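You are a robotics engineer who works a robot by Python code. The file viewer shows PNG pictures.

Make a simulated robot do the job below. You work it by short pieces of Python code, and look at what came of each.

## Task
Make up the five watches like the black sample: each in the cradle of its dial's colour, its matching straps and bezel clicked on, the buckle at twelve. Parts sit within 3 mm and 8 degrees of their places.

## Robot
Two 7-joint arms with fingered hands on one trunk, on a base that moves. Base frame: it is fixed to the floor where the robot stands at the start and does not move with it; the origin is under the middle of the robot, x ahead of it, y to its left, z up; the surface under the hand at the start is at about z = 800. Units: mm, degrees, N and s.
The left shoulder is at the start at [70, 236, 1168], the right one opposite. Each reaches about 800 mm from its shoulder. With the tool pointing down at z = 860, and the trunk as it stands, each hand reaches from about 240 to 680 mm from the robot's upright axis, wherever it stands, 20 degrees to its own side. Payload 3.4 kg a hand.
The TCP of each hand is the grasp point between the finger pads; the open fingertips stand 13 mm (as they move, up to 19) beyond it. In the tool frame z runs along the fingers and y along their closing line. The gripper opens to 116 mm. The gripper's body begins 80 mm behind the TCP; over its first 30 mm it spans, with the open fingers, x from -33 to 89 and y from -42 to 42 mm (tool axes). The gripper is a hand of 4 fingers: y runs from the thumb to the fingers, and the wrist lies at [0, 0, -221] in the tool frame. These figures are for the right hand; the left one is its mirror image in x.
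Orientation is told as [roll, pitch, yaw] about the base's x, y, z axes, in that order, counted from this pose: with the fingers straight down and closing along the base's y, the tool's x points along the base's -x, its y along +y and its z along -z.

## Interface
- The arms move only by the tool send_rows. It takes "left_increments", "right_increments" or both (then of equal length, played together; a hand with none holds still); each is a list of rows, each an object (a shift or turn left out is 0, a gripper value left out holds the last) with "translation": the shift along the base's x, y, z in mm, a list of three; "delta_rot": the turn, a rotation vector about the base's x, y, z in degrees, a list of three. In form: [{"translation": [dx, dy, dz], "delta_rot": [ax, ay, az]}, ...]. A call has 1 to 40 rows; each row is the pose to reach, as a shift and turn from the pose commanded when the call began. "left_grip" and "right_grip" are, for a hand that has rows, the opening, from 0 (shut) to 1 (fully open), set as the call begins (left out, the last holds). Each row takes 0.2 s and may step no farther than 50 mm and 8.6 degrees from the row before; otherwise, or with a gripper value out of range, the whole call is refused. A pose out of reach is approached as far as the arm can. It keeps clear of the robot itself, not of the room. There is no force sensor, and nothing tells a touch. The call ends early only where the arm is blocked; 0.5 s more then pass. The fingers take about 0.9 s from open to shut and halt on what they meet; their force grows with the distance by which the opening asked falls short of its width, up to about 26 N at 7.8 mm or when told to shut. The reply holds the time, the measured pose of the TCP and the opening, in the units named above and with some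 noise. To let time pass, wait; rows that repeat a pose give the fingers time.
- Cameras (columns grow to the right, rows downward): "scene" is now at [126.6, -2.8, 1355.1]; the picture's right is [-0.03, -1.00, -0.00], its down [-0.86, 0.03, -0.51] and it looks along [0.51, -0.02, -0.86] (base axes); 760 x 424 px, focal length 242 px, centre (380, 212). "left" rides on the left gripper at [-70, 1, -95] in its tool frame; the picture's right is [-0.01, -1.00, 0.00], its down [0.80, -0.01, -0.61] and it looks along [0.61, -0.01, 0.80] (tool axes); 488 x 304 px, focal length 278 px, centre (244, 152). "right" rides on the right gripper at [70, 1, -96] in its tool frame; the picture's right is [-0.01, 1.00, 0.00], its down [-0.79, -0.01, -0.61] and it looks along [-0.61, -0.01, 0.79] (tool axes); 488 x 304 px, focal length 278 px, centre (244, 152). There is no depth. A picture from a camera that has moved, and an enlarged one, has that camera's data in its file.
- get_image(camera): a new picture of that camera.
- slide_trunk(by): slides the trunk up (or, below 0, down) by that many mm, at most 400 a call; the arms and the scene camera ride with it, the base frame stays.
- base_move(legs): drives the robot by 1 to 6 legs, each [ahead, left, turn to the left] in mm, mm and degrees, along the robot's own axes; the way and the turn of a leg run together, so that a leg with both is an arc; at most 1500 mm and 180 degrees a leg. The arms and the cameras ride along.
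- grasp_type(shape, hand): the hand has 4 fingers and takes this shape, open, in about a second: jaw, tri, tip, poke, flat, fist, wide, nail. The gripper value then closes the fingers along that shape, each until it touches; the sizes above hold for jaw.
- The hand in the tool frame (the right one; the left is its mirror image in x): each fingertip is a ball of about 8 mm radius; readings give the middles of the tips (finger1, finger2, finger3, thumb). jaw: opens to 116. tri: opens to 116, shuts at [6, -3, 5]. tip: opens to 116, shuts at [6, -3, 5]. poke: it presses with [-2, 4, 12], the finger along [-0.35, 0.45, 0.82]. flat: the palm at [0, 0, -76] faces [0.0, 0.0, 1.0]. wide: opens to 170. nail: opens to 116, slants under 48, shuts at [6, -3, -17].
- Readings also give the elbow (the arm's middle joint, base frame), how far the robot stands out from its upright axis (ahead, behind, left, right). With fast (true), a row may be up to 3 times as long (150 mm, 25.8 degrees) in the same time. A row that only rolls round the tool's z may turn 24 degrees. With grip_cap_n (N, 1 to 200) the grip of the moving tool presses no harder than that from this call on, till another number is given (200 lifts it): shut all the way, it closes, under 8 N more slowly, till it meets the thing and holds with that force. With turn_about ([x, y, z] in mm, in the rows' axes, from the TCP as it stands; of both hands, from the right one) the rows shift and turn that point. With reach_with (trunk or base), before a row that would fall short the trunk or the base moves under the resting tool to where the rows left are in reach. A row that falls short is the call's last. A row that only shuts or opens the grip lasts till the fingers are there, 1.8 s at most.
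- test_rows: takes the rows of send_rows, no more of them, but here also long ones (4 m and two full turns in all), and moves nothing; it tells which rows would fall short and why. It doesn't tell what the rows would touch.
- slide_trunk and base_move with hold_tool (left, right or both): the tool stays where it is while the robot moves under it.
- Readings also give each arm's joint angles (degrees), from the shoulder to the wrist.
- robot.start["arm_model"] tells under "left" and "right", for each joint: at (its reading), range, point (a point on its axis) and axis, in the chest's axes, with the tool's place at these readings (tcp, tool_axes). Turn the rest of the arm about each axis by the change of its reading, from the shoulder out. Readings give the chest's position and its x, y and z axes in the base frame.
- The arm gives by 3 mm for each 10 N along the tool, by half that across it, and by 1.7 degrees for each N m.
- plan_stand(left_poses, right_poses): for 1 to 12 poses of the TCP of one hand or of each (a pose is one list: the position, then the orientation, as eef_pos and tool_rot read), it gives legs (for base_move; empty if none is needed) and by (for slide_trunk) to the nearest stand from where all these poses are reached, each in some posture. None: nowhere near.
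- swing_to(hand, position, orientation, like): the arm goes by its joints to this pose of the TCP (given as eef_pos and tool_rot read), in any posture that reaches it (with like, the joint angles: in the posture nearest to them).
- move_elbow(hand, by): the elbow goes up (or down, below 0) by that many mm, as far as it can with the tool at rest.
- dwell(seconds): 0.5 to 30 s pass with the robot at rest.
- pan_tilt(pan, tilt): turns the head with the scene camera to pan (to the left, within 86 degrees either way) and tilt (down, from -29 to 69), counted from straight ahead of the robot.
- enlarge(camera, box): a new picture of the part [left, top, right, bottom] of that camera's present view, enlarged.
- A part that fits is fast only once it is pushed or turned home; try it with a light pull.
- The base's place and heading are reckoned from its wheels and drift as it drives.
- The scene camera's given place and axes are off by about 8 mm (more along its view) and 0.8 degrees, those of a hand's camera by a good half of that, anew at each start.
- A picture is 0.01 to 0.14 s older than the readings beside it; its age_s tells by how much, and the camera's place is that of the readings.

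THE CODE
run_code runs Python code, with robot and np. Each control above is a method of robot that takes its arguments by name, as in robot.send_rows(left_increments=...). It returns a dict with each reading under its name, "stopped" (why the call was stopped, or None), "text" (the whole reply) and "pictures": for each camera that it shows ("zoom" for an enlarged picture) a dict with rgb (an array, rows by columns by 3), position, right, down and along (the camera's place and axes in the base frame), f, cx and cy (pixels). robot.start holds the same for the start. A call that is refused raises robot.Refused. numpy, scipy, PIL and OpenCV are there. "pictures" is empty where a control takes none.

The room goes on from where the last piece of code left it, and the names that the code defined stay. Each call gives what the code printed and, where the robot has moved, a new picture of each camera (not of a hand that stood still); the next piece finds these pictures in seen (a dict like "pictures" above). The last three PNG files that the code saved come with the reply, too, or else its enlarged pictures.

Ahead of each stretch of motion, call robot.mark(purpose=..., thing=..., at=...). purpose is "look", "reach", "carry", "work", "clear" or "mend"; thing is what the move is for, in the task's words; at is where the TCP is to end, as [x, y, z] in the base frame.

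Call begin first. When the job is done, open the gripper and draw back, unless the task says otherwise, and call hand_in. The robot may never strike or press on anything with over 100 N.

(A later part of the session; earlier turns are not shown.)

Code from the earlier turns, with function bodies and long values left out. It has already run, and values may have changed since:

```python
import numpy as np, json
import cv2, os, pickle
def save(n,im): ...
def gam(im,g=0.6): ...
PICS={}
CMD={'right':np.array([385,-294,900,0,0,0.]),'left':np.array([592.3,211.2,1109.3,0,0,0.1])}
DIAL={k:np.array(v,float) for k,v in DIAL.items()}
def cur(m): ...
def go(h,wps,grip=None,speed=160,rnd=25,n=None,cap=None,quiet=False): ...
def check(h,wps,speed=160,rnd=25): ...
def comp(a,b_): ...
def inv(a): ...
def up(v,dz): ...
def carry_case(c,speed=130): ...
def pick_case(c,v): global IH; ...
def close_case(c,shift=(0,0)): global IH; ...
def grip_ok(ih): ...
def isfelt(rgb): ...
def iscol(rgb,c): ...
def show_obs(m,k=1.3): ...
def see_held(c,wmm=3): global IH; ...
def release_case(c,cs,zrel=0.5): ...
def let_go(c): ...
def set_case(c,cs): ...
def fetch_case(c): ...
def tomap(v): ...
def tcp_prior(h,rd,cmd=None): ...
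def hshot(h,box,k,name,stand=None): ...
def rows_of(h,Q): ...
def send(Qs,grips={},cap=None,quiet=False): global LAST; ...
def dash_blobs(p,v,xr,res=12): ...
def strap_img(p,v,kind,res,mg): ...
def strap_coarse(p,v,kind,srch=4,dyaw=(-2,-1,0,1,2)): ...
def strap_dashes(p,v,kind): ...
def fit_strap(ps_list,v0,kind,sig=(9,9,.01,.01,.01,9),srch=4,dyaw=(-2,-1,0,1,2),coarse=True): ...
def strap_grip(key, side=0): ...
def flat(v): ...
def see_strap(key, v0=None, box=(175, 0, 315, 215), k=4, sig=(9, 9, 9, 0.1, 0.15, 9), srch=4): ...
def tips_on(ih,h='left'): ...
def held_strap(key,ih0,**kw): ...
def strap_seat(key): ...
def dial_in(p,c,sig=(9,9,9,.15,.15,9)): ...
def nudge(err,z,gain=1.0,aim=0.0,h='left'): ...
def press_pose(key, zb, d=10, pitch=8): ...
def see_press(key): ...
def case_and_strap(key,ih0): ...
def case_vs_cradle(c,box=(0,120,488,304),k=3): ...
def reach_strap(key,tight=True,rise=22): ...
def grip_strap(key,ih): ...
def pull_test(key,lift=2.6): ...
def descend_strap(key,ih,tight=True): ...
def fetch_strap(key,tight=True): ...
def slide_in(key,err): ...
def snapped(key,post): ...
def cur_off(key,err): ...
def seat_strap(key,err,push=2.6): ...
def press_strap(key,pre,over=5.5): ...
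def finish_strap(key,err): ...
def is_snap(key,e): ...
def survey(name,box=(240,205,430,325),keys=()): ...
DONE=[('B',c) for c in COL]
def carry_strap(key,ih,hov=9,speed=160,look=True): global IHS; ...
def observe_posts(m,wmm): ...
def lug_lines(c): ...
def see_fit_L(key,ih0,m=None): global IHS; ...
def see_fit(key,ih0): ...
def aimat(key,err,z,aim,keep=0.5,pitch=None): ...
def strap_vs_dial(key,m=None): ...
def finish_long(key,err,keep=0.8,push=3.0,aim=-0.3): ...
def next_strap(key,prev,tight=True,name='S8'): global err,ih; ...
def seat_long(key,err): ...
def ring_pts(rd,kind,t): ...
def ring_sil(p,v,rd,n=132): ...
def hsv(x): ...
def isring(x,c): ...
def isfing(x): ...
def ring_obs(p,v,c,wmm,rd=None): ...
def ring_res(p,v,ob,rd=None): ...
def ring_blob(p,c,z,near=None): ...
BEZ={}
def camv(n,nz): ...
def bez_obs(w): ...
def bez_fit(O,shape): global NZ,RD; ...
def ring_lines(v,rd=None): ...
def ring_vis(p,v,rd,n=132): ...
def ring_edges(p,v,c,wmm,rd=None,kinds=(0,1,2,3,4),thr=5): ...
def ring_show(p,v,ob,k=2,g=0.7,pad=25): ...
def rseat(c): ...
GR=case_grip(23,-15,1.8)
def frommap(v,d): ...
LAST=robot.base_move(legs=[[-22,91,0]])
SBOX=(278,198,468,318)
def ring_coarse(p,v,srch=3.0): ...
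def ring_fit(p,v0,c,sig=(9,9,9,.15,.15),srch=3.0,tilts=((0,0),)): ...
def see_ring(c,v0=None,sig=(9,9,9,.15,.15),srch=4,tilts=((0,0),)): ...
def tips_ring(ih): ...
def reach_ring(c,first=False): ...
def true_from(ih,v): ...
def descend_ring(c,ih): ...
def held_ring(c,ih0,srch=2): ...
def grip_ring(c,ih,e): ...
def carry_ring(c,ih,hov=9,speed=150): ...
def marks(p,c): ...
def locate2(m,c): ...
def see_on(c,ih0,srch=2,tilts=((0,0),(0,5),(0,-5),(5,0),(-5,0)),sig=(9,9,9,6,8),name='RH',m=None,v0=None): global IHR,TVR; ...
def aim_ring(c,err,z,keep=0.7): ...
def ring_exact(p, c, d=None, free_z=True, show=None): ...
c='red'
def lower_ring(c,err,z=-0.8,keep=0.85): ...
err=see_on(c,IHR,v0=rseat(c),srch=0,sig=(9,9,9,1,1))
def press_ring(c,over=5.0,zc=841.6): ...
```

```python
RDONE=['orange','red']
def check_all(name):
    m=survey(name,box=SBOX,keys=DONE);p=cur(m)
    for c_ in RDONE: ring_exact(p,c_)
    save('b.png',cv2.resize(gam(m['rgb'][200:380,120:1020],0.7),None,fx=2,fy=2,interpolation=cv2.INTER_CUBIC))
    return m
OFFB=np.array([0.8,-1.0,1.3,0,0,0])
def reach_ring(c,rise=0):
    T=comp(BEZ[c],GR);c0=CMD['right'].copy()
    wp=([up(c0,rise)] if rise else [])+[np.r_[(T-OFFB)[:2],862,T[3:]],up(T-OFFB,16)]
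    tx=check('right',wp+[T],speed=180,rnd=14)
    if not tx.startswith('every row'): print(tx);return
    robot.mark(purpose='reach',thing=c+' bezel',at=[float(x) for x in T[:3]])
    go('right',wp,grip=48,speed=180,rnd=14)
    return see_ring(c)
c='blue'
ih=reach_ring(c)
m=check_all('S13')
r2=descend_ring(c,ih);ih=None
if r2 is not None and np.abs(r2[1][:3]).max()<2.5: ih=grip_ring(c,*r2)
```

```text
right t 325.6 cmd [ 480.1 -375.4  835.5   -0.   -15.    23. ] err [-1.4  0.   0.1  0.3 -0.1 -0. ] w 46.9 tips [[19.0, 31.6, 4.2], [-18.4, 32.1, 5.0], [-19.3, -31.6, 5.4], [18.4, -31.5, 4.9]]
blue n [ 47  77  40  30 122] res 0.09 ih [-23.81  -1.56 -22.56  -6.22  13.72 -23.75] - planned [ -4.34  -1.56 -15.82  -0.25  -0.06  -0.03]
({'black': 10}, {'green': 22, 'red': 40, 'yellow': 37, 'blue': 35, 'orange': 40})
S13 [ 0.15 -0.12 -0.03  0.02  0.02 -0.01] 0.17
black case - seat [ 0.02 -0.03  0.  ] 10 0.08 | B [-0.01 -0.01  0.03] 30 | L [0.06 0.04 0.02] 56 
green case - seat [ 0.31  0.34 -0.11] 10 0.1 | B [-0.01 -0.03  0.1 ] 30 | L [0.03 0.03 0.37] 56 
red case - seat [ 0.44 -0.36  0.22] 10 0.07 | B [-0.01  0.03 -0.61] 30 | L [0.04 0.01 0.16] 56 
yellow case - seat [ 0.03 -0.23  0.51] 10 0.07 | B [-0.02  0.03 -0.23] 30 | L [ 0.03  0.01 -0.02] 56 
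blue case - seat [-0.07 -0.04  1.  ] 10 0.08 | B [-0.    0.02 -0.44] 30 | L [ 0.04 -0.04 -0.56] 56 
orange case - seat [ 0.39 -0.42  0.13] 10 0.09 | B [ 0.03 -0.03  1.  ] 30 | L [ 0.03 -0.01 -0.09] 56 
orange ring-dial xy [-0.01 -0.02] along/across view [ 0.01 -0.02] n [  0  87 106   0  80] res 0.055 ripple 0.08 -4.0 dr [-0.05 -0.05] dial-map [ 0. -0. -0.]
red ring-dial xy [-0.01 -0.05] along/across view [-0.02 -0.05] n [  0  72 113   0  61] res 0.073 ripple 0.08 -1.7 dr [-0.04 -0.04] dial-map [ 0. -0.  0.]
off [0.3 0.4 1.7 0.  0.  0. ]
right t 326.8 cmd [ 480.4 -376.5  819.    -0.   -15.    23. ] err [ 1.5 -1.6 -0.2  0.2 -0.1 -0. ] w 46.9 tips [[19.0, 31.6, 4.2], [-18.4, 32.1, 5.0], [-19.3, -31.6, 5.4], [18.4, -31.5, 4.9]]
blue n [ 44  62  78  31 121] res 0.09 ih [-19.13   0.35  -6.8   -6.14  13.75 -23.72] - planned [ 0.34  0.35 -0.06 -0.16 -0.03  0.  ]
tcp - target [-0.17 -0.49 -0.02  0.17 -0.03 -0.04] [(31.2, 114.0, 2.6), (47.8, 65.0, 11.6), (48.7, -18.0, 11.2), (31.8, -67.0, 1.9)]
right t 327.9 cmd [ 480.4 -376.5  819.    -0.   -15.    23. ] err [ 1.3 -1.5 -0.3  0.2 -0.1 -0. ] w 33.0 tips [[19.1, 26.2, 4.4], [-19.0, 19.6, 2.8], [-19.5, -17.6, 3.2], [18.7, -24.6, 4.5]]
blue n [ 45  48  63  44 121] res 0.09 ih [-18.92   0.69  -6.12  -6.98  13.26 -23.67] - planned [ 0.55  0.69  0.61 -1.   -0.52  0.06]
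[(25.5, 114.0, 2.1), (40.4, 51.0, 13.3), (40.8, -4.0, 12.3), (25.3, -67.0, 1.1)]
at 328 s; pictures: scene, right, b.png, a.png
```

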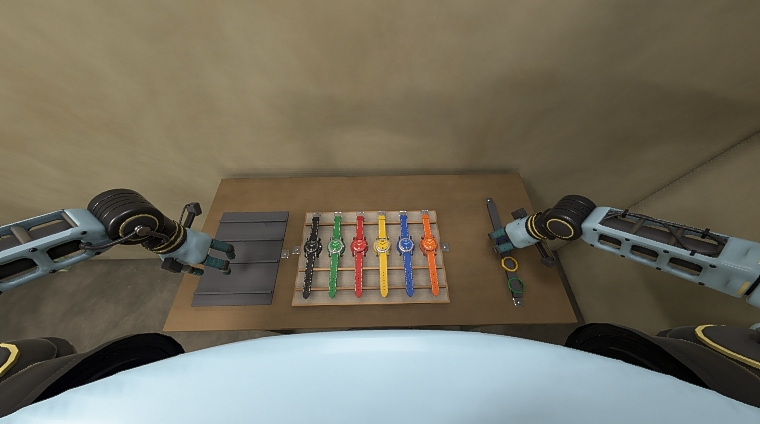

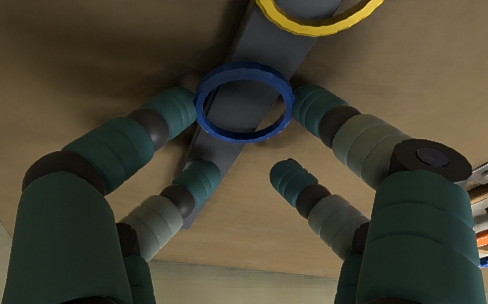

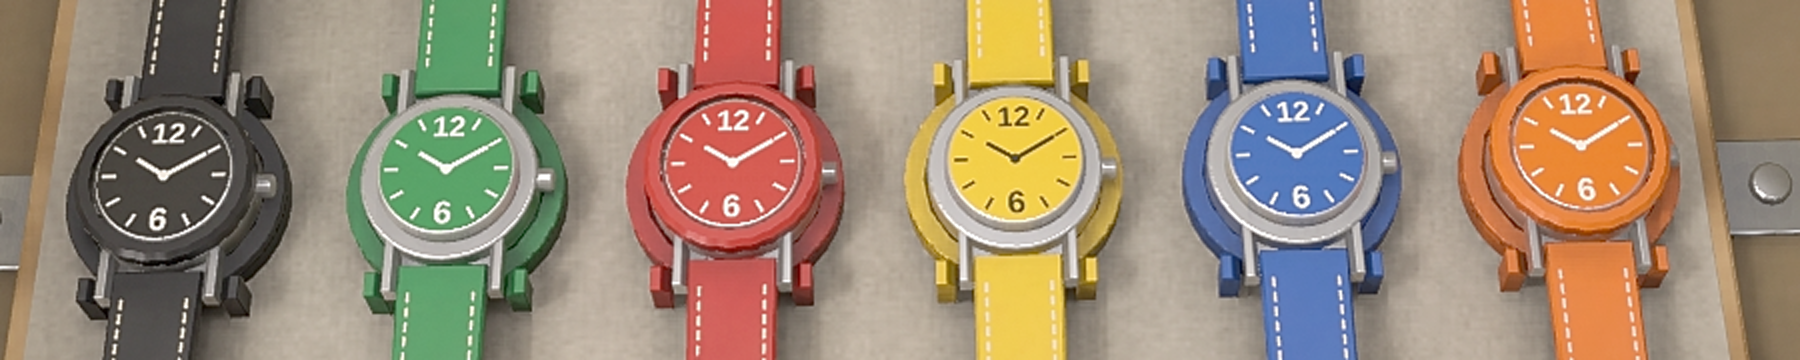

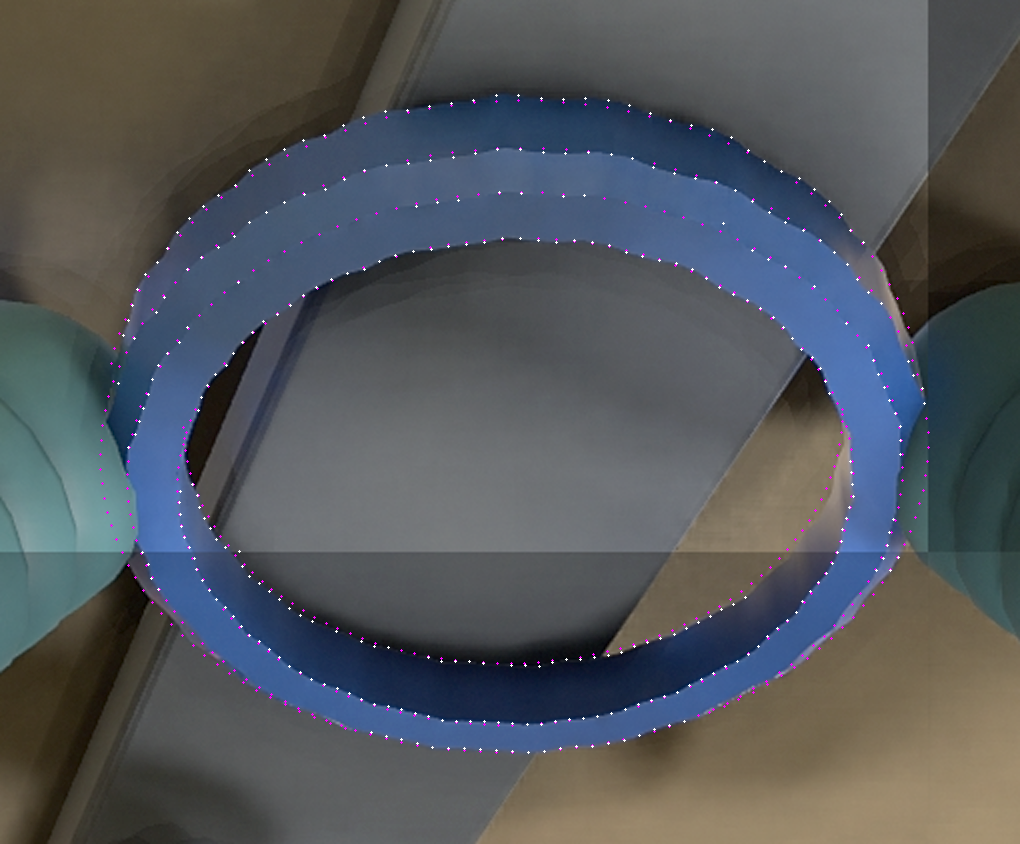

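```python
OFFR=np.array([1.4,-0.7,1.7,0,0,0]);MOFF=np.array([1.4,-0.5,1.2])
def place_ring(c,ih):
    err=carry_ring(c,ih,hov=6.5,speed=150)
    if err is None or np.hypot(*err[:2])>5 or abs(err[3:5]).max()>8: print('check');return None
    if np.hypot(*err[:2])>1.5:
        b_=aim_ring(c,err,min(err[2],5.0),0.8);go('right',[b_],n=2)
        err=see_on(c,IHR,srch=1,tilts=((0,0),))
        if err is None or np.hypot(*err[:2])>1.6: print('not lined up');return None
    return lower_ring(c,err,-0.9,0.8)
err=place_ring(c,ih)
```

```text
right t 331.6 cmd [ 480.1 -103.   840.1    1.2  -14.9   22.7] err [ 2.5 -1.9  0.4  0.1 -0.4 -0. ] w 33.6 tips [[19.1, 26.2, 4.4], [-19.0, 19.6, 2.8], [-18.9, -18.5, 4.5], [17.3, -25.0, 4.2]]
blue {'blueB': (13, [0.1, -0.0]), 'blueD': (5, [-0.1, -0.1]), 'blueL': (8, [-0.0, 0.2]), 'orangeB': (7, [-0.5, -0.1]), 'orangeD': (5, [-0.0, -0.6]), 'redB': (8, [-0.0, 0.2]), 'yellowB': (13, [0.6, -0.2]), 'yellowL': (4, [-0.9, 0.0])} n [ 34  49  75  62 115] res 0.1
   ih [-18.95   0.55  -5.89  -6.51  13.65 -23.72] | ring-seat [ 0.05 -1.15  5.51  0.81  0.27  0.11] | true-cmd [ 1.45 -1.71  0.57  0.27 -0.24  0.04]
[-0.04  0.9  -6.54  0.    0.    0.  ]
right t 332.7 cmd [ 480.1 -102.1  833.6    1.2  -14.9   22.7] err [-0.7 -2.7 -0.9 -0.1 -0.3 -0. ] w 33.6 tips [[19.0, 25.9, 4.4], [-19.0, 19.6, 2.8], [-18.9, -18.5, 4.5], [17.3, -25.0, 4.2]]
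blue {'blueB': (8, [6.4, 0.1]), 'blueD': (10, [3.8, 0.6]), 'blueL': (10, [-0.5, -0.4]), 'orangeB': (3, [-0.4, -1.7]), 'orangeD': (5, [-0.2, -0.9]), 'redB': (2, [-1.0, 0.2]), 'yellowB': (11, [-0.1, -0.1]), 'yellowL': (3, [-0.2, 2.4])} n [ 40  45  79  20 117] res 0.08
   ih [-18.75   0.46  -5.26  -7.32  13.59 -23.71] | ring-seat [-0.28 -0.78 -0.06 -0.04 -0.03  0.12] | true-cmd [ 1.05 -2.15  0.93  0.14 -0.44  0.09]
blue ring-dial xy [-0.38 -0.45] along/across view [-0.52 -0.26] n [ 0 48 85  0 96] res 0.041 ripple 0.09 -3.9 dr [-0.03 -0.05] dial-map [ 0.05 -0.35 -0.65]
at 333 s; pictures: scene, right, a.png
```

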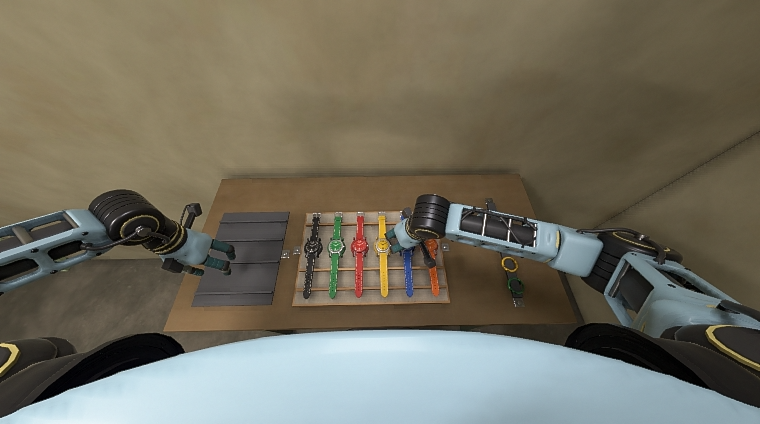

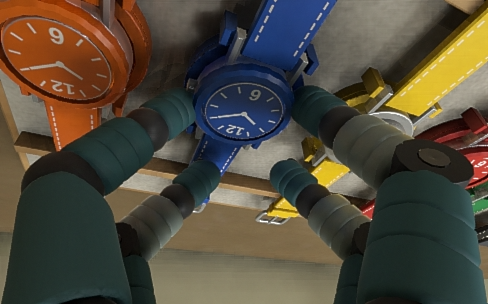

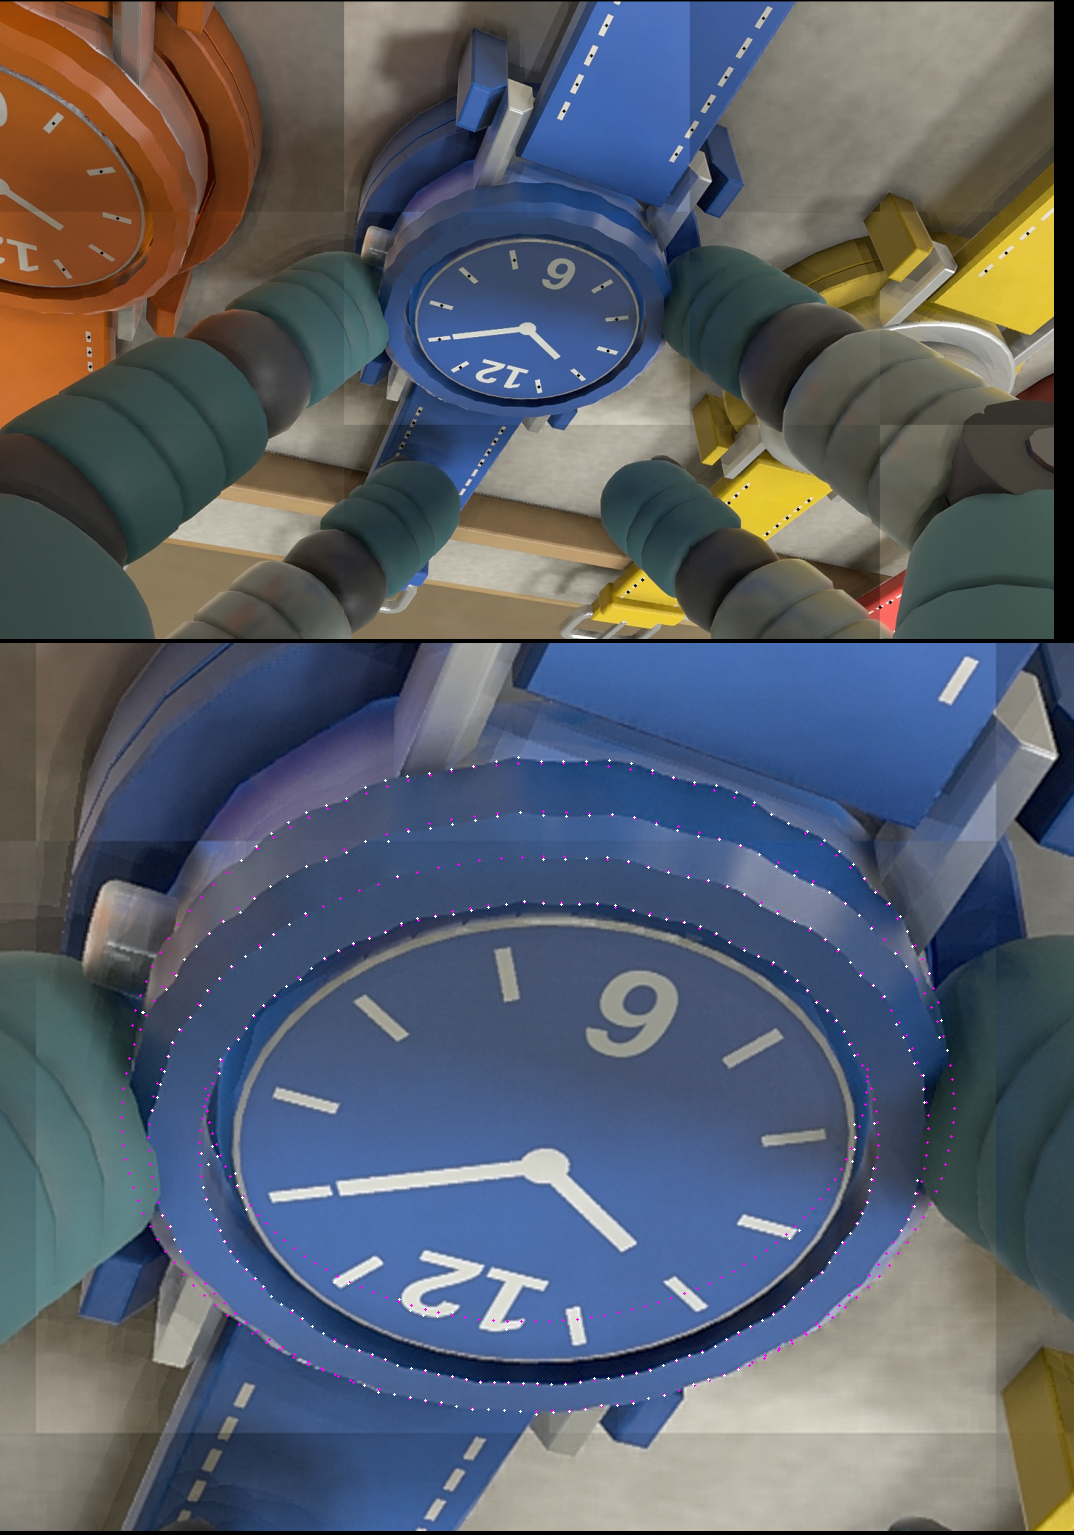

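```python
def press_ring(c,over=4.6,zc=841.6):
    off=np.r_[(TVR-CMD['right'])[:2]*0.4+np.array([0.9,-0.2])*0.6,0,0,0,0]
    Pp=np.r_[DIAL[c][:2],zc,0,0,23]-off
    robot.mark(purpose='work',thing=c+' bezel, press home',at=[float(x) for x in Pp[:3]])
    go('right',[up(CMD['right'],0.8)],grip=44,n=2)
    go('right',[up(CMD['right'],11),up(Pp,5)],speed=110,rnd=7)
    Q=np.array([up(Pp,z) for z in(5,4.5,3.5,1.5,-1,-over+1.6,-over)]);send({'right':Q},{'right':0},cap=10)
    print('give',(tomap(np.r_[LAST['right_eef_pos'],LAST['right_tool_rot']])-CMD['right'])[:3].round(1))
    robot.mark(purpose='clear',thing=c+' bezel',at=[float(x) for x in Pp[:3]+[0,0,6]])
    Q=np.array([up(Pp,z) for z in(-0.5,6)]);send({'right':Q})
press_ring(c);RDONE.append('blue')
c='yellow'
ih=reach_ring(c,rise=14)
m=check_all('S14')
```

```text
right t 334.2 cmd [ 480.1 -102.1  834.4    1.2  -14.9   22.7] err [-0.1 -2.2 -1.8  0.1 -0.4 -0. ] w 44.0 tips [[19.0, 30.2, 3.6], [-18.8, 28.9, 4.1], [-18.7, -28.9, 3.4], [18.0, -29.6, 5.6]]
right t 336.2 cmd [ 464.8 -108.5  846.6    0.     0.    23. ] err [ 0.4 -1.   0.8  0.4  0.  -0.4] w 44.0 tips [[19.0, 30.2, 3.6], [-18.8, 28.9, 4.1], [-18.7, -28.9, 3.4], [18.0, -29.6, 5.6]]
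right t 339.5 cmd [ 464.8 -108.5  837.     0.     0.    23. ] err [ 1.  -1.8  6.9  0.4  0.1 -0.3] w 0.0 tips [[19.3, 5.8, 5.2], [-19.4, 6.7, 3.4], [-18.7, -4.0, 2.8], [17.4, -3.8, 3.9]]
give [ 1.  -1.8  6.9]
right t 340.4 cmd [ 464.8 -108.5  847.6    0.     0.    23. ] err [ 0.4 -1.3 -0.6  0.3  0.  -0.3] w 0.0 tips [[19.3, 5.8, 5.2], [-19.4, 6.7, 3.4], [-18.7, -4.0, 2.8], [17.4, -3.8, 3.9]]
right t 344.0 cmd [ 424.2 -375.3  835.5   -0.   -15.    23. ] err [ 1.3 -3.5  0.5  0.1 -0.2 -0.2] w 46.5 tips [[18.4, 31.4, 5.6], [-19.2, 32.0, 5.0], [-19.5, -32.5, 5.6], [17.9, -32.1, 4.4]]
yellow n [ 48  78  63  59 122] res 0.11 ih [-22.99   0.71 -21.24  -6.1   13.81 -23.63] - planned [ -3.53   0.71 -14.5   -0.12   0.03   0.09]
({'black': 10}, {'green': 22, 'red': 41, 'yellow': 37, 'blue': 37, 'orange': 41})
S14 [-0.06  0.06  0.05  0.01  0.01 -0.01] 0.17
black case - seat [ 0.01 -0.02 -0.02] 10 0.09 | B [-0.01 -0.01  0.02] 30 | L [0.03 0.02 0.03] 56 
green case - seat [ 0.28  0.32 -0.17] 10 0.09 | B [-0.02 -0.01  0.17] 30 | L [0.03 0.04 0.43] 56 
red case - seat [ 0.42 -0.36  0.25] 10 0.09 | B [-0.    0.01 -0.66] 30 | L [0.03 0.04 0.12] 56 
yellow case - seat [ 0.01 -0.23  0.49] 10 0.1 | B [-0.02  0.02 -0.19] 30 | L [ 0.02  0.01 -0.  ] 56 
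blue case - seat [-0.02 -0.44  0.15] 10 0.08 | B [-0.01  0.03 -0.42] 30 | L [ 0.04 -0.04 -0.55] 56 
orange case - seat [ 0.37 -0.42  0.15] 10 0.07 | B [ 0.02 -0.05  0.96] 30 | L [ 0.03 -0.03 -0.12] 56 
orange ring-dial xy [-0.01 -0.05] along/across view [ 0.01 -0.05] n [  0  91 107   0  81] res 0.059 ripple 0.08 -4.3 dr [-0.04 -0.05] dial-map [-0.  0. -0.]
red ring-dial xy [ 0.01 -0.03] along/across view [-0.   -0.03] n [  0  71 114   0  62] res 0.06 ripple 0.08 -2.2 dr [-0.07 -0.02] dial-map [-0.  0.  0.]
blue ring-dial xy [-0.   -0.01] along/across view [-0.   -0.01] n [  0  82 114   0  64] res 0.073 ripple 0.06 -4.2 dr [-0.03 -0.03] dial-map [ 0.  0. -0.]
at 344 s; pictures: scene, right, a.png, b.png
```

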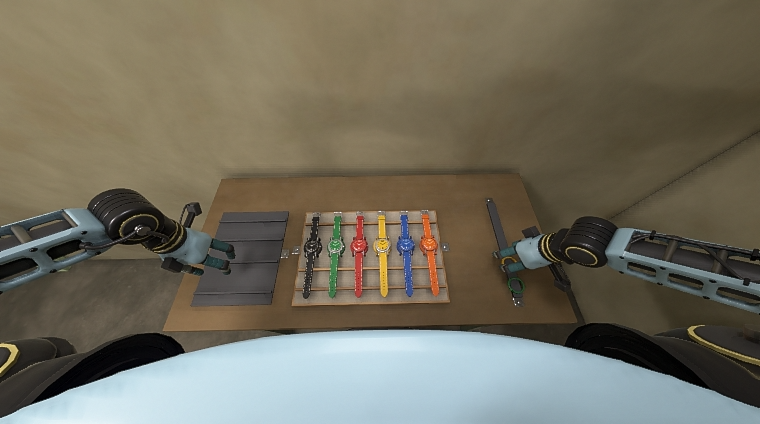

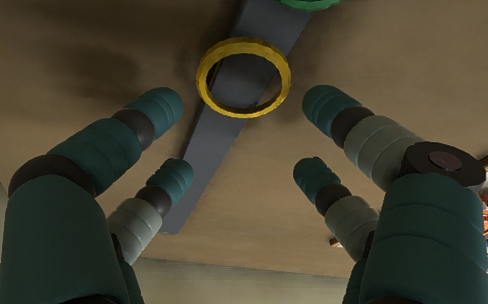

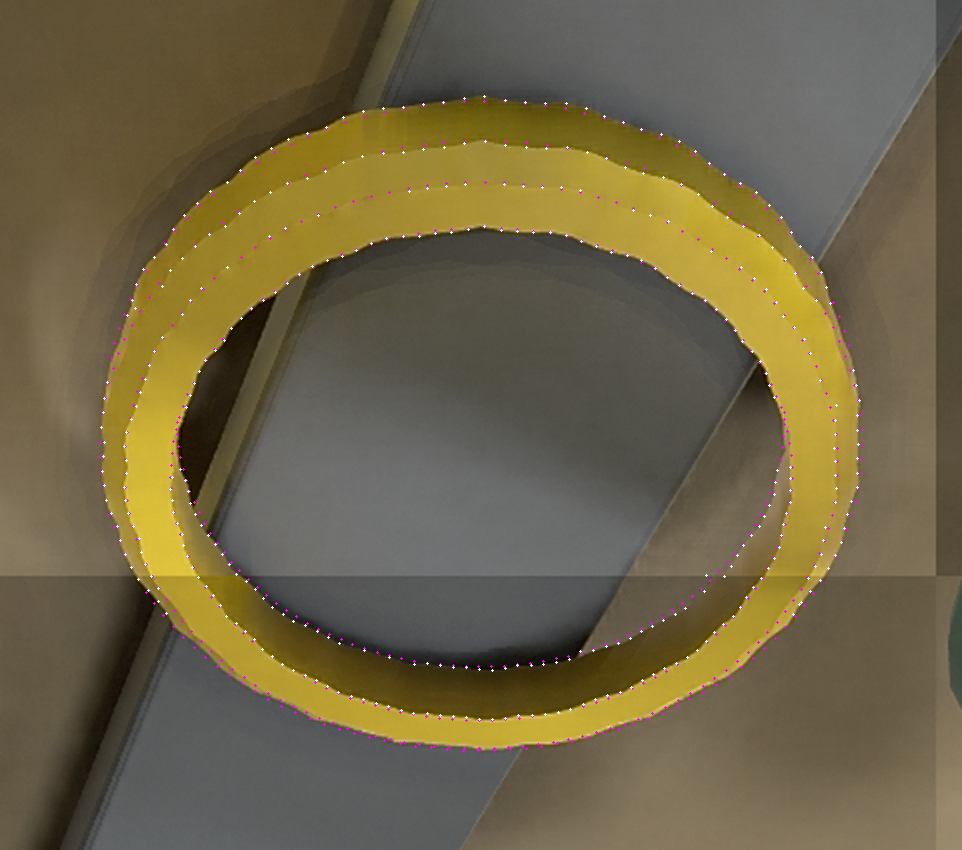

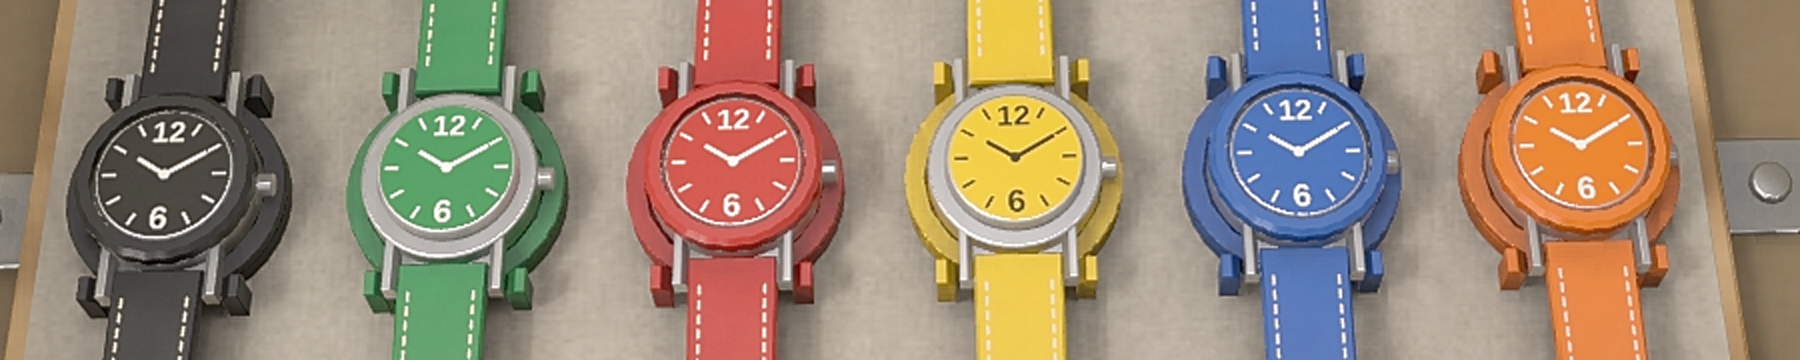

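```python
def ring_ok(ih):
    t=tips_ring(ih);return ih is not None and abs(ih-inv(GR))[[0,2]].max()<2.2 and abs(ih-inv(GR))[3:5].max()<5 and (t[0][0]+t[3][0])/2<27.3
r2=descend_ring(c,ih);ih=None;err=None
if r2 is not None and np.abs(r2[1][:3]).max()<2.5:
    ih=grip_ring(c,*r2)
    if ih is not None and ring_ok(ih): err=place_ring(c,ih)
```

```text
off [ 0.8 -1.9  0.2  0.   0.   0. ]
right t 345.2 cmd [ 424.  -374.8  819.6   -0.   -15.    23. ] err [ 1.  -4.2  0.4  0.1 -0.2 -0. ] w 46.5 tips [[18.4, 31.4, 5.6], [-19.2, 32.0, 5.0], [-19.5, -32.5, 5.6], [17.9, -32.1, 4.4]]
yellow n [ 51  76  85  62 122] res 0.09 ih [-19.13   0.4   -6.71  -6.14  13.8  -23.73] - planned [ 0.34  0.4   0.02 -0.16  0.02 -0.  ]
tcp - target [-0.14 -0.53 -0.09  0.14 -0.08 -0.04] [(31.0, 112.0, 1.3), (48.3, 64.0, 11.7), (49.5, -19.0, 11.0), (32.5, -66.0, 2.5)]
right t 346.0 cmd [ 424.  -374.8  819.6   -0.   -15.    23. ] err [ 0.8 -4.   0.4  0.1 -0.1 -0.2] w 35.1 tips [[18.5, 26.2, 5.5], [-19.3, 22.9, 4.4], [-19.8, -22.7, 4.4], [17.7, -26.1, 4.4]]
yellow n [ 50  57  78  60 122] res 0.09 ih [-19.06   0.63  -6.58  -6.48  13.74 -23.72] - planned [ 0.41  0.63  0.16 -0.51 -0.04  0.  ]
[(25.5, 112.0, 1.4), (42.6, 54.0, 12.3), (43.8, -9.0, 12.1), (26.7, -65.0, 2.2)]
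right t 350.4 cmd [480.2 -39.2 840.7   0.5 -15.2  22.9] err [ 0.6 -2.2 -0.3  0.1 -0.   0. ] w 34.0 tips [[18.5, 26.2, 5.5], [-19.3, 20.0, 3.0], [-19.5, -21.0, 3.0], [17.7, -26.1, 4.4]]
yellow {'blueB': (9, [-0.8, -0.2]), 'blueD': (5, [-0.8, -0.8]), 'greenB': (7, [-0.3, 0.2]), 'redB': (12, [0.7, -0.1]), 'redL': (5, [-0.7, 0.0]), 'yellowB': (15, [0.3, -0.1]), 'yellowD': (6, [0.1, -0.2]), 'yellowL': (8, [-0.1, 0.3])} n [ 50  59  81  62 120] res 0.11
   ih [-19.01   0.36  -6.25  -5.93  14.   -23.75] | ring-seat [-0.12 -1.03  6.02  0.7   0.34 -0.04] | true-cmd [ 1.22 -1.5   0.88  0.17  0.02 -0.09]
[ 0.09  0.83 -6.98  0.    0.    0.  ]
right t 351.6 cmd [480.3 -38.3 833.7   0.5 -15.2  22.9] err [ 0.2 -1.6 -0.4 -0.  -0.   0. ] w 33.3 tips [[18.5, 26.2, 5.5], [-19.3, 20.0, 3.0], [-19.5, -21.0, 3.0], [18.5, -25.1, 4.5]]
yellow {'blueB': (4, [-0.9, -0.7]), 'blueD': (5, [-0.6, -1.2]), 'greenB': (3, [-0.4, -0.1]), 'redB': (10, [0.8, -0.3]), 'redL': (3, [-0.6, -0.2]), 'yellowB': (15, [0.1, 0.1]), 'yellowD': (10, [0.1, -0.1]), 'yellowL': (9, [-0.1, 0.3])} n [ 48  54  89  27 114] res 0.08
   ih [-18.83   0.35  -5.01  -6.58  14.05 -23.75] | ring-seat [ 0.28 -0.12  0.04  0.02  0.41 -0.03] | true-cmd [ 1.67 -1.33  0.63  0.14  0.05 -0.06]
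yellow ring-dial xy [ 0.34 -0.09] along/across view [ 0.28 -0.21] n [ 0 58 91  0 78] res 0.043 ripple 0.09 -3.8 dr [-0.05 -0.07] dial-map [ 0.02 -0.01  0.02]
at 352 s; pictures: scene, right, a.png
```

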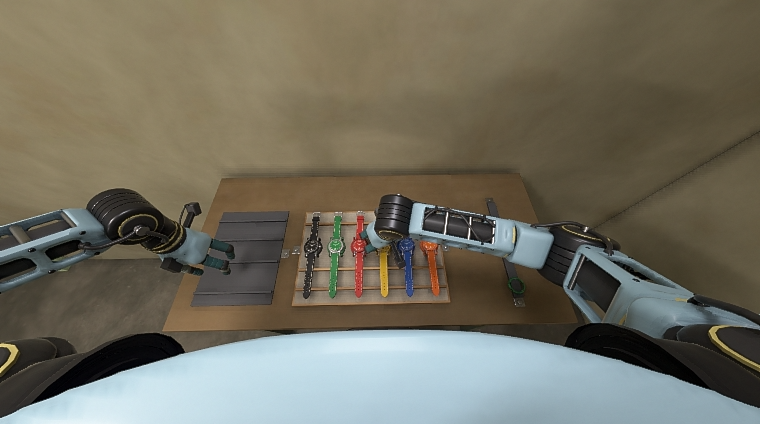

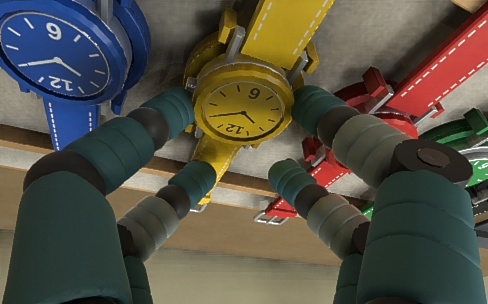

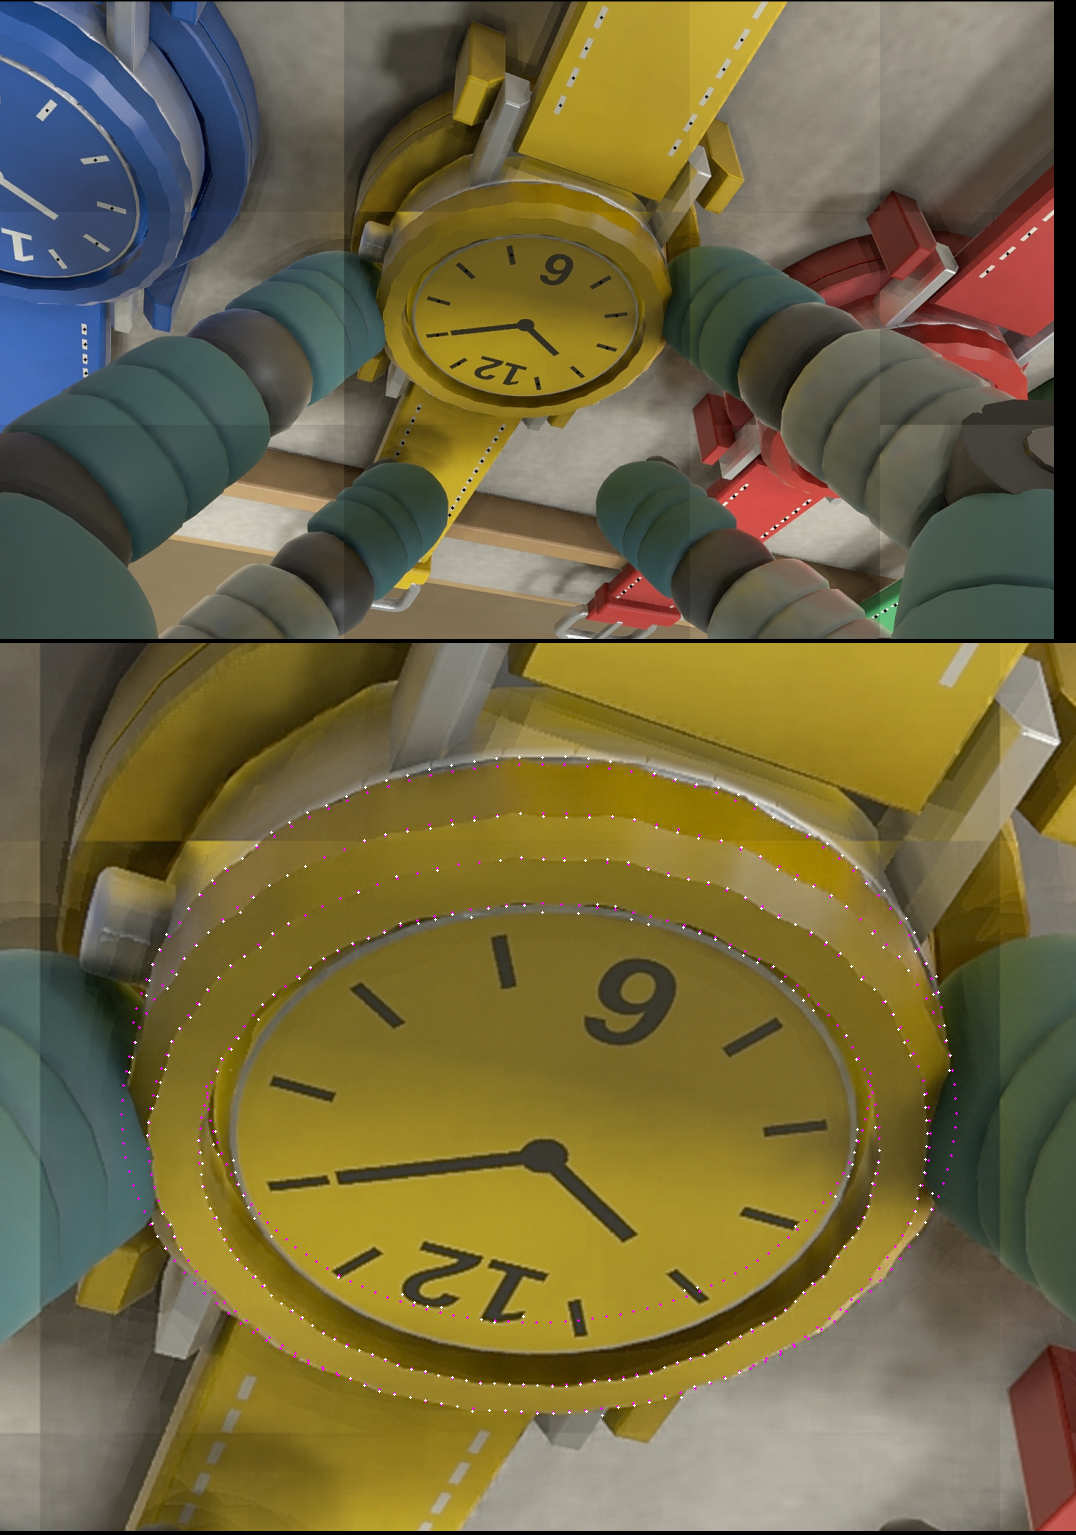

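```python
press_ring(c);RDONE.append('yellow')
c='green';OFFB=np.array([0.8,-1.5,1.0,0,0,0])
ih=reach_ring(c,rise=14)
m=check_all('S15')
```

```text
right t 353.3 cmd [480.3 -38.3 834.5   0.5 -15.2  22.9] err [ 0.5 -2.  -0.9  0.1 -0.  -0.3] w 44.4 tips [[19.3, 31.6, 4.7], [-19.1, 29.5, 5.1], [-18.8, -28.4, 3.8], [17.7, -30.7, 4.3]]
right t 355.0 cmd [464.8 -45.1 846.6   0.    0.   23. ] err [ 2.2 -0.9 -0.7  0.2 -0.1 -0.2] w 44.4 tips [[18.3, 30.8, 4.6], [-19.1, 29.5, 5.1], [-18.8, -28.4, 3.8], [17.7, -30.7, 4.3]]
right t 358.1 cmd [464.8 -45.1 837.    0.    0.   23. ] err [ 2.4 -1.7  4.9  0.2  0.1 -0.1] w 0.0 tips [[19.7, 6.8, 4.0], [-19.2, -0.1, 2.8], [-18.9, -10.3, 2.9], [18.9, -3.8, 4.3]]
give [ 2.4 -1.7  4.9]
right t 358.9 cmd [464.8 -45.1 847.6   0.    0.   23. ] err [ 1.2 -2.7 -0.5  0.1 -0.1 -0.1] w 0.0 tips [[19.7, 6.8, 4.0], [-19.2, -0.1, 2.8], [-18.9, -10.3, 2.9], [18.9, -3.8, 4.3]]
right t 362.4 cmd [ 368.2 -374.7  835.8   -0.   -15.    23. ] err [ 1.4 -3.8 -3.1  0.3  0.1 -0.2] w 47.8 tips [[19.7, 31.7, 4.7], [-18.9, 31.5, 3.5], [-19.5, -32.1, 4.6], [18.5, -31.7, 3.8]]
green n [ 27  45  49  14 120] res 0.09 ih [-22.38   0.82 -20.12  -6.17  13.72 -23.65] - planned [ -2.91   0.82 -13.38  -0.19  -0.07   0.08]
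({'black': 10}, {'green': 21, 'red': 41, 'yellow': 39, 'blue': 37, 'orange': 40})
S15 [-0.03  0.04 -0.03  0.    0.   -0.01] 0.17
black case - seat [ 0.02 -0.01 -0.01] 10 0.08 | B [-0.   -0.01  0.02] 30 | L [0.02 0.   0.02] 56 
green case - seat [ 0.28  0.34 -0.21] 10 0.11 | B [0.01 0.02 0.18] 30 | L [0.05 0.   0.47] 56 
red case - seat [ 0.45 -0.37  0.21] 10 0.07 | B [ 0.01  0.04 -0.59] 30 | L [0.02 0.02 0.17] 56 
yellow case - seat [ 0.37 -0.1   0.53] 10 0.11 | B [-0.01  0.03 -0.23] 30 | L [ 0.02  0.01 -0.02] 56 
blue case - seat [ 0.03 -0.44  0.16] 10 0.07 | B [-0.    0.02 -0.41] 30 | L [ 0.02 -0.05 -0.56] 56 
orange case - seat [ 0.43 -0.43  0.17] 10 0.07 | B [ 0.03 -0.06  0.96] 30 | L [ 0.01 -0.01 -0.13] 56 
orange ring-dial xy [-0.04 -0.03] along/across view [-0.01 -0.05] n [  0  96 105   0  79] res 0.063 ripple 0.06 -4.2 dr [-0.03 -0.05] dial-map [0. 0. 0.]
red ring-dial xy [-0.01 -0.03] along/across view [-0.01 -0.03] n [  0  72 115   0  64] res 0.062 ripple 0.08 -2.0 dr [-0.05 -0.02] dial-map [-0.  0.  0.]
blue ring-dial xy [-0.01 -0.01] along/across view [-0.01 -0.02] n [  0  84 115   0  65] res 0.075 ripple 0.06 -4.1 dr [-0.03 -0.03] dial-map [0. 0. 0.]
yellow ring-dial xy [-0.03 -0.04] along/across view [-0.03 -0.04] n [  0  73 116   0  83] res 0.04 ripple 0.07 -3.6 dr [-0.04 -0.05] dial-map [-0.  0.  0.]
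at 362 s; pictures: scene, right, a.png, b.png
```

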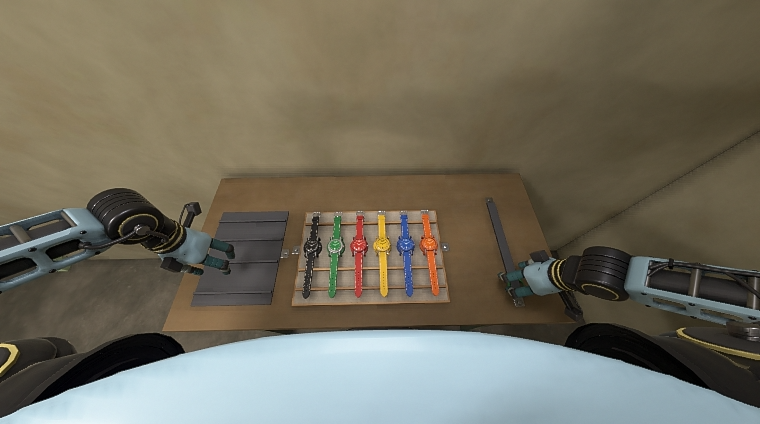

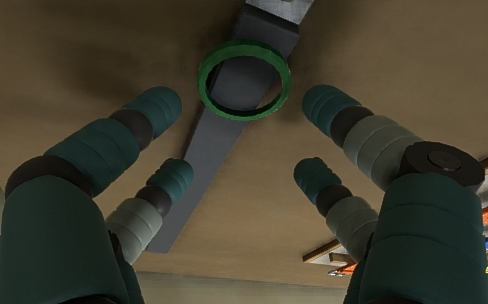

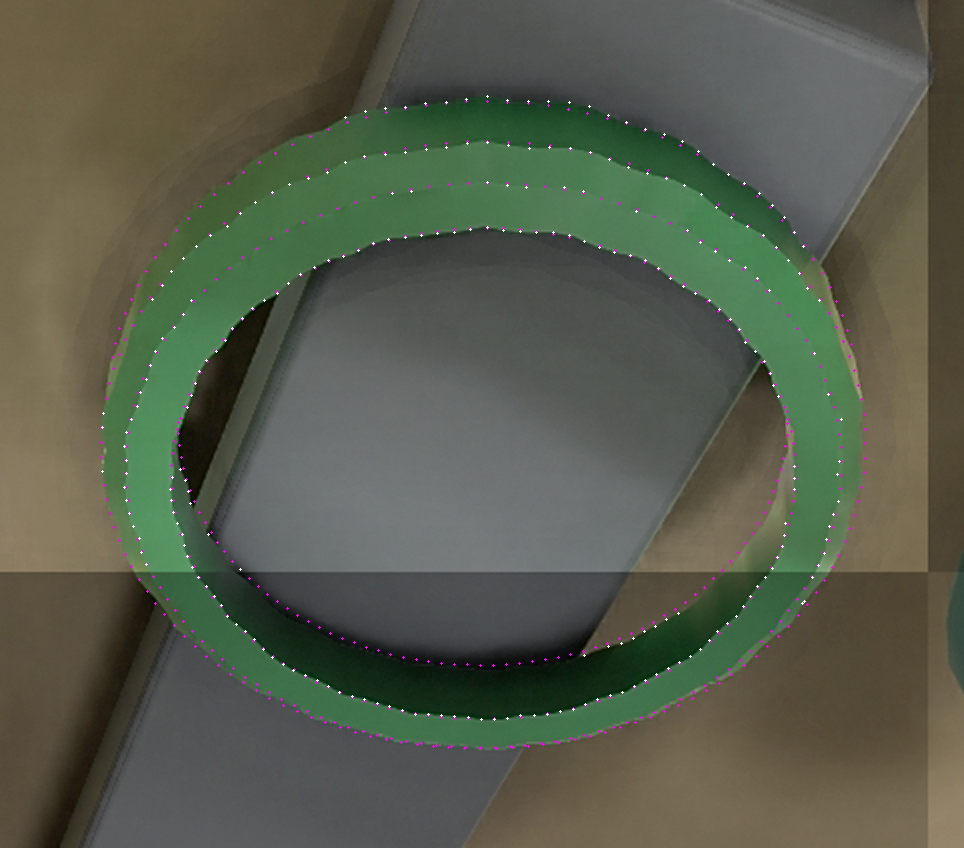

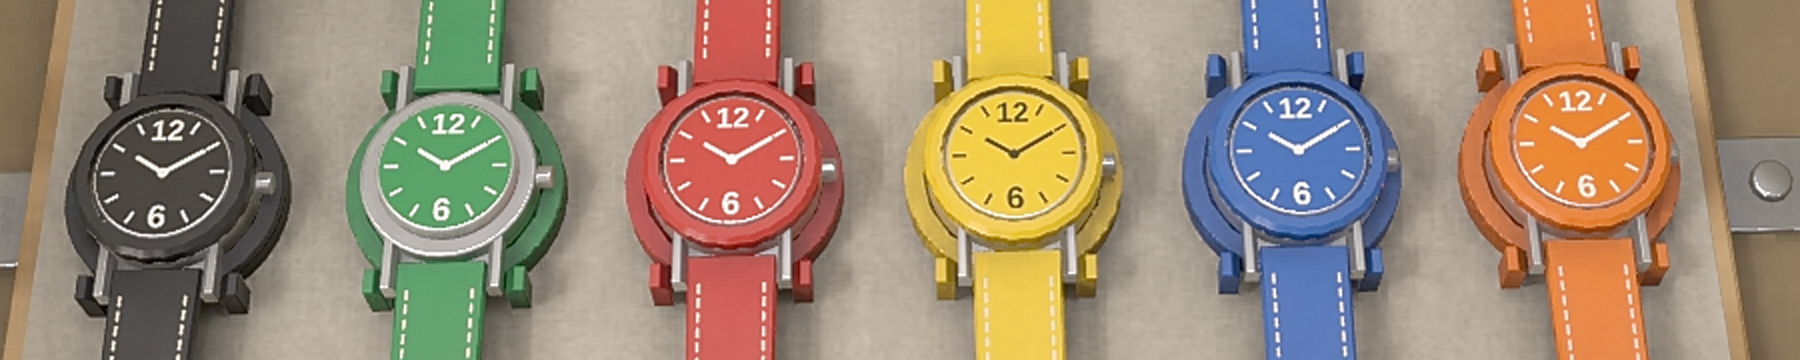

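```python
keepO=OFFR.copy();OFFR=np.array([0.8,-1.8,0.2,0,0,0])
r2=descend_ring(c,ih);ih=None;err=None
OFFR=np.array([1.4,-1.0,1.2,0,0,0])
if r2 is not None and np.abs(r2[1][:3]).max()<2.5:
    ih=grip_ring(c,*r2)
    if ih is not None and ring_ok(ih): err=place_ring(c,ih)
```

```text
off [ 0.6 -2.6 -1.3  0.   0.   0. ]
right t 363.7 cmd [ 368.4 -373.8  821.3   -0.   -15.    23. ] err [ 0.9 -2.9 -0.8  0.3  0.1 -0.2] w 47.8 tips [[19.7, 31.7, 4.7], [-18.9, 31.5, 3.5], [-19.5, -32.1, 4.6], [18.5, -31.7, 3.8]]
green n [ 25  44  72  14 120] res 0.07 ih [-20.11  -0.57  -7.47  -6.12  13.73 -23.72] - planned [-0.64 -0.57 -0.73 -0.14 -0.05  0.01]
tcp - target [ 0.19  0.66  0.87  0.15 -0.01 -0.04] [(32.3, 114.0, 2.9), (48.7, 64.0, 14.0), (49.1, -17.0, 12.9), (31.1, -66.0, 3.9)]
right t 364.8 cmd [ 368.4 -373.8  821.3   -0.   -15.    23. ] err [ 0.9 -3.  -0.9  0.3  0.1 -0.2] w 31.2 tips [[19.4, 26.7, 4.9], [-18.8, 17.7, 3.7], [-19.5, -21.3, 3.8], [18.4, -23.9, 5.0]]
green n [ 23  37  59   9 116] res 0.08 ih [-19.77   1.65  -6.88  -5.81  13.89 -23.73] - planned [-0.31  1.65 -0.15  0.16  0.1  -0.01]
[(25.0, 113.0, 1.9), (39.8, 47.0, 13.0), (43.6, -9.0, 13.2), (25.6, -65.0, 2.3)]
right t 369.9 cmd [481.7  89.  841.6  -0.2 -15.   23.1] err [ 1.  -1.2 -0.2  0.2  0.  -0.3] w 31.3 tips [[19.4, 26.7, 4.9], [-19.5, 16.6, 3.0], [-19.7, -18.7, 2.9], [18.8, -24.0, 4.7]]
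green {'blackB': (14, [0.4, -0.0]), 'blackD': (1, [0.5, -0.2]), 'blackL': (4, [-0.6, 0.0]), 'greenB': (17, [-0.1, -0.1]), 'greenD': (6, [0.4, -0.2]), 'greenL': (6, [0.0, 0.2]), 'redB': (12, [0.1, 0.2]), 'redD': (5, [-0.3, -0.4])} n [ 23  44  65  57 119] res 0.11
   ih [-19.69   1.77  -6.78  -6.26  13.39 -23.68] | ring-seat [ 0.32  0.22  6.77 -0.26 -0.4  -0.17] | true-cmd [ 1.76 -0.99  1.34  0.23  0.02 -0.23]
[-0.25 -0.32 -7.64  0.    0.    0.  ]
right t 371.7 cmd [481.5  88.7 834.   -0.2 -15.   23.1] err [ 0.7 -2.7  2.   0.3  0.  -0.3] w 31.2 tips [[19.4, 26.7, 4.9], [-19.5, 16.6, 3.0], [-19.7, -18.7, 2.9], [18.8, -24.0, 4.7]]
green {'blackB': (12, [-0.1, -0.2]), 'blackL': (3, [-1.3, -1.5]), 'greenB': (13, [0.4, 0.1]), 'greenD': (10, [0.1, -0.1]), 'greenL': (9, [-0.0, 0.4]), 'redB': (4, [-2.2, -1.3]), 'redD': (5, [-4.7, -2.1])} n [27 40 65 24 98] res 0.08
   ih [-19.65   2.    -6.34  -6.21  13.98 -23.74] | ring-seat [-0.08 -0.37 -0.08 -0.17  0.17 -0.25] | true-cmd [ 1.77 -1.48  1.7   0.25 -0.01 -0.31]
green ring-dial xy [-0.16 -0.37] along/across view [-0.29 -0.28] n [ 0 44 69  0 81] res 0.045 ripple 0.1 -3.2 dr [-0.06 -0.09] dial-map [ 0.02 -0.02  0.04]
at 372 s; pictures: scene, right, a.png
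```

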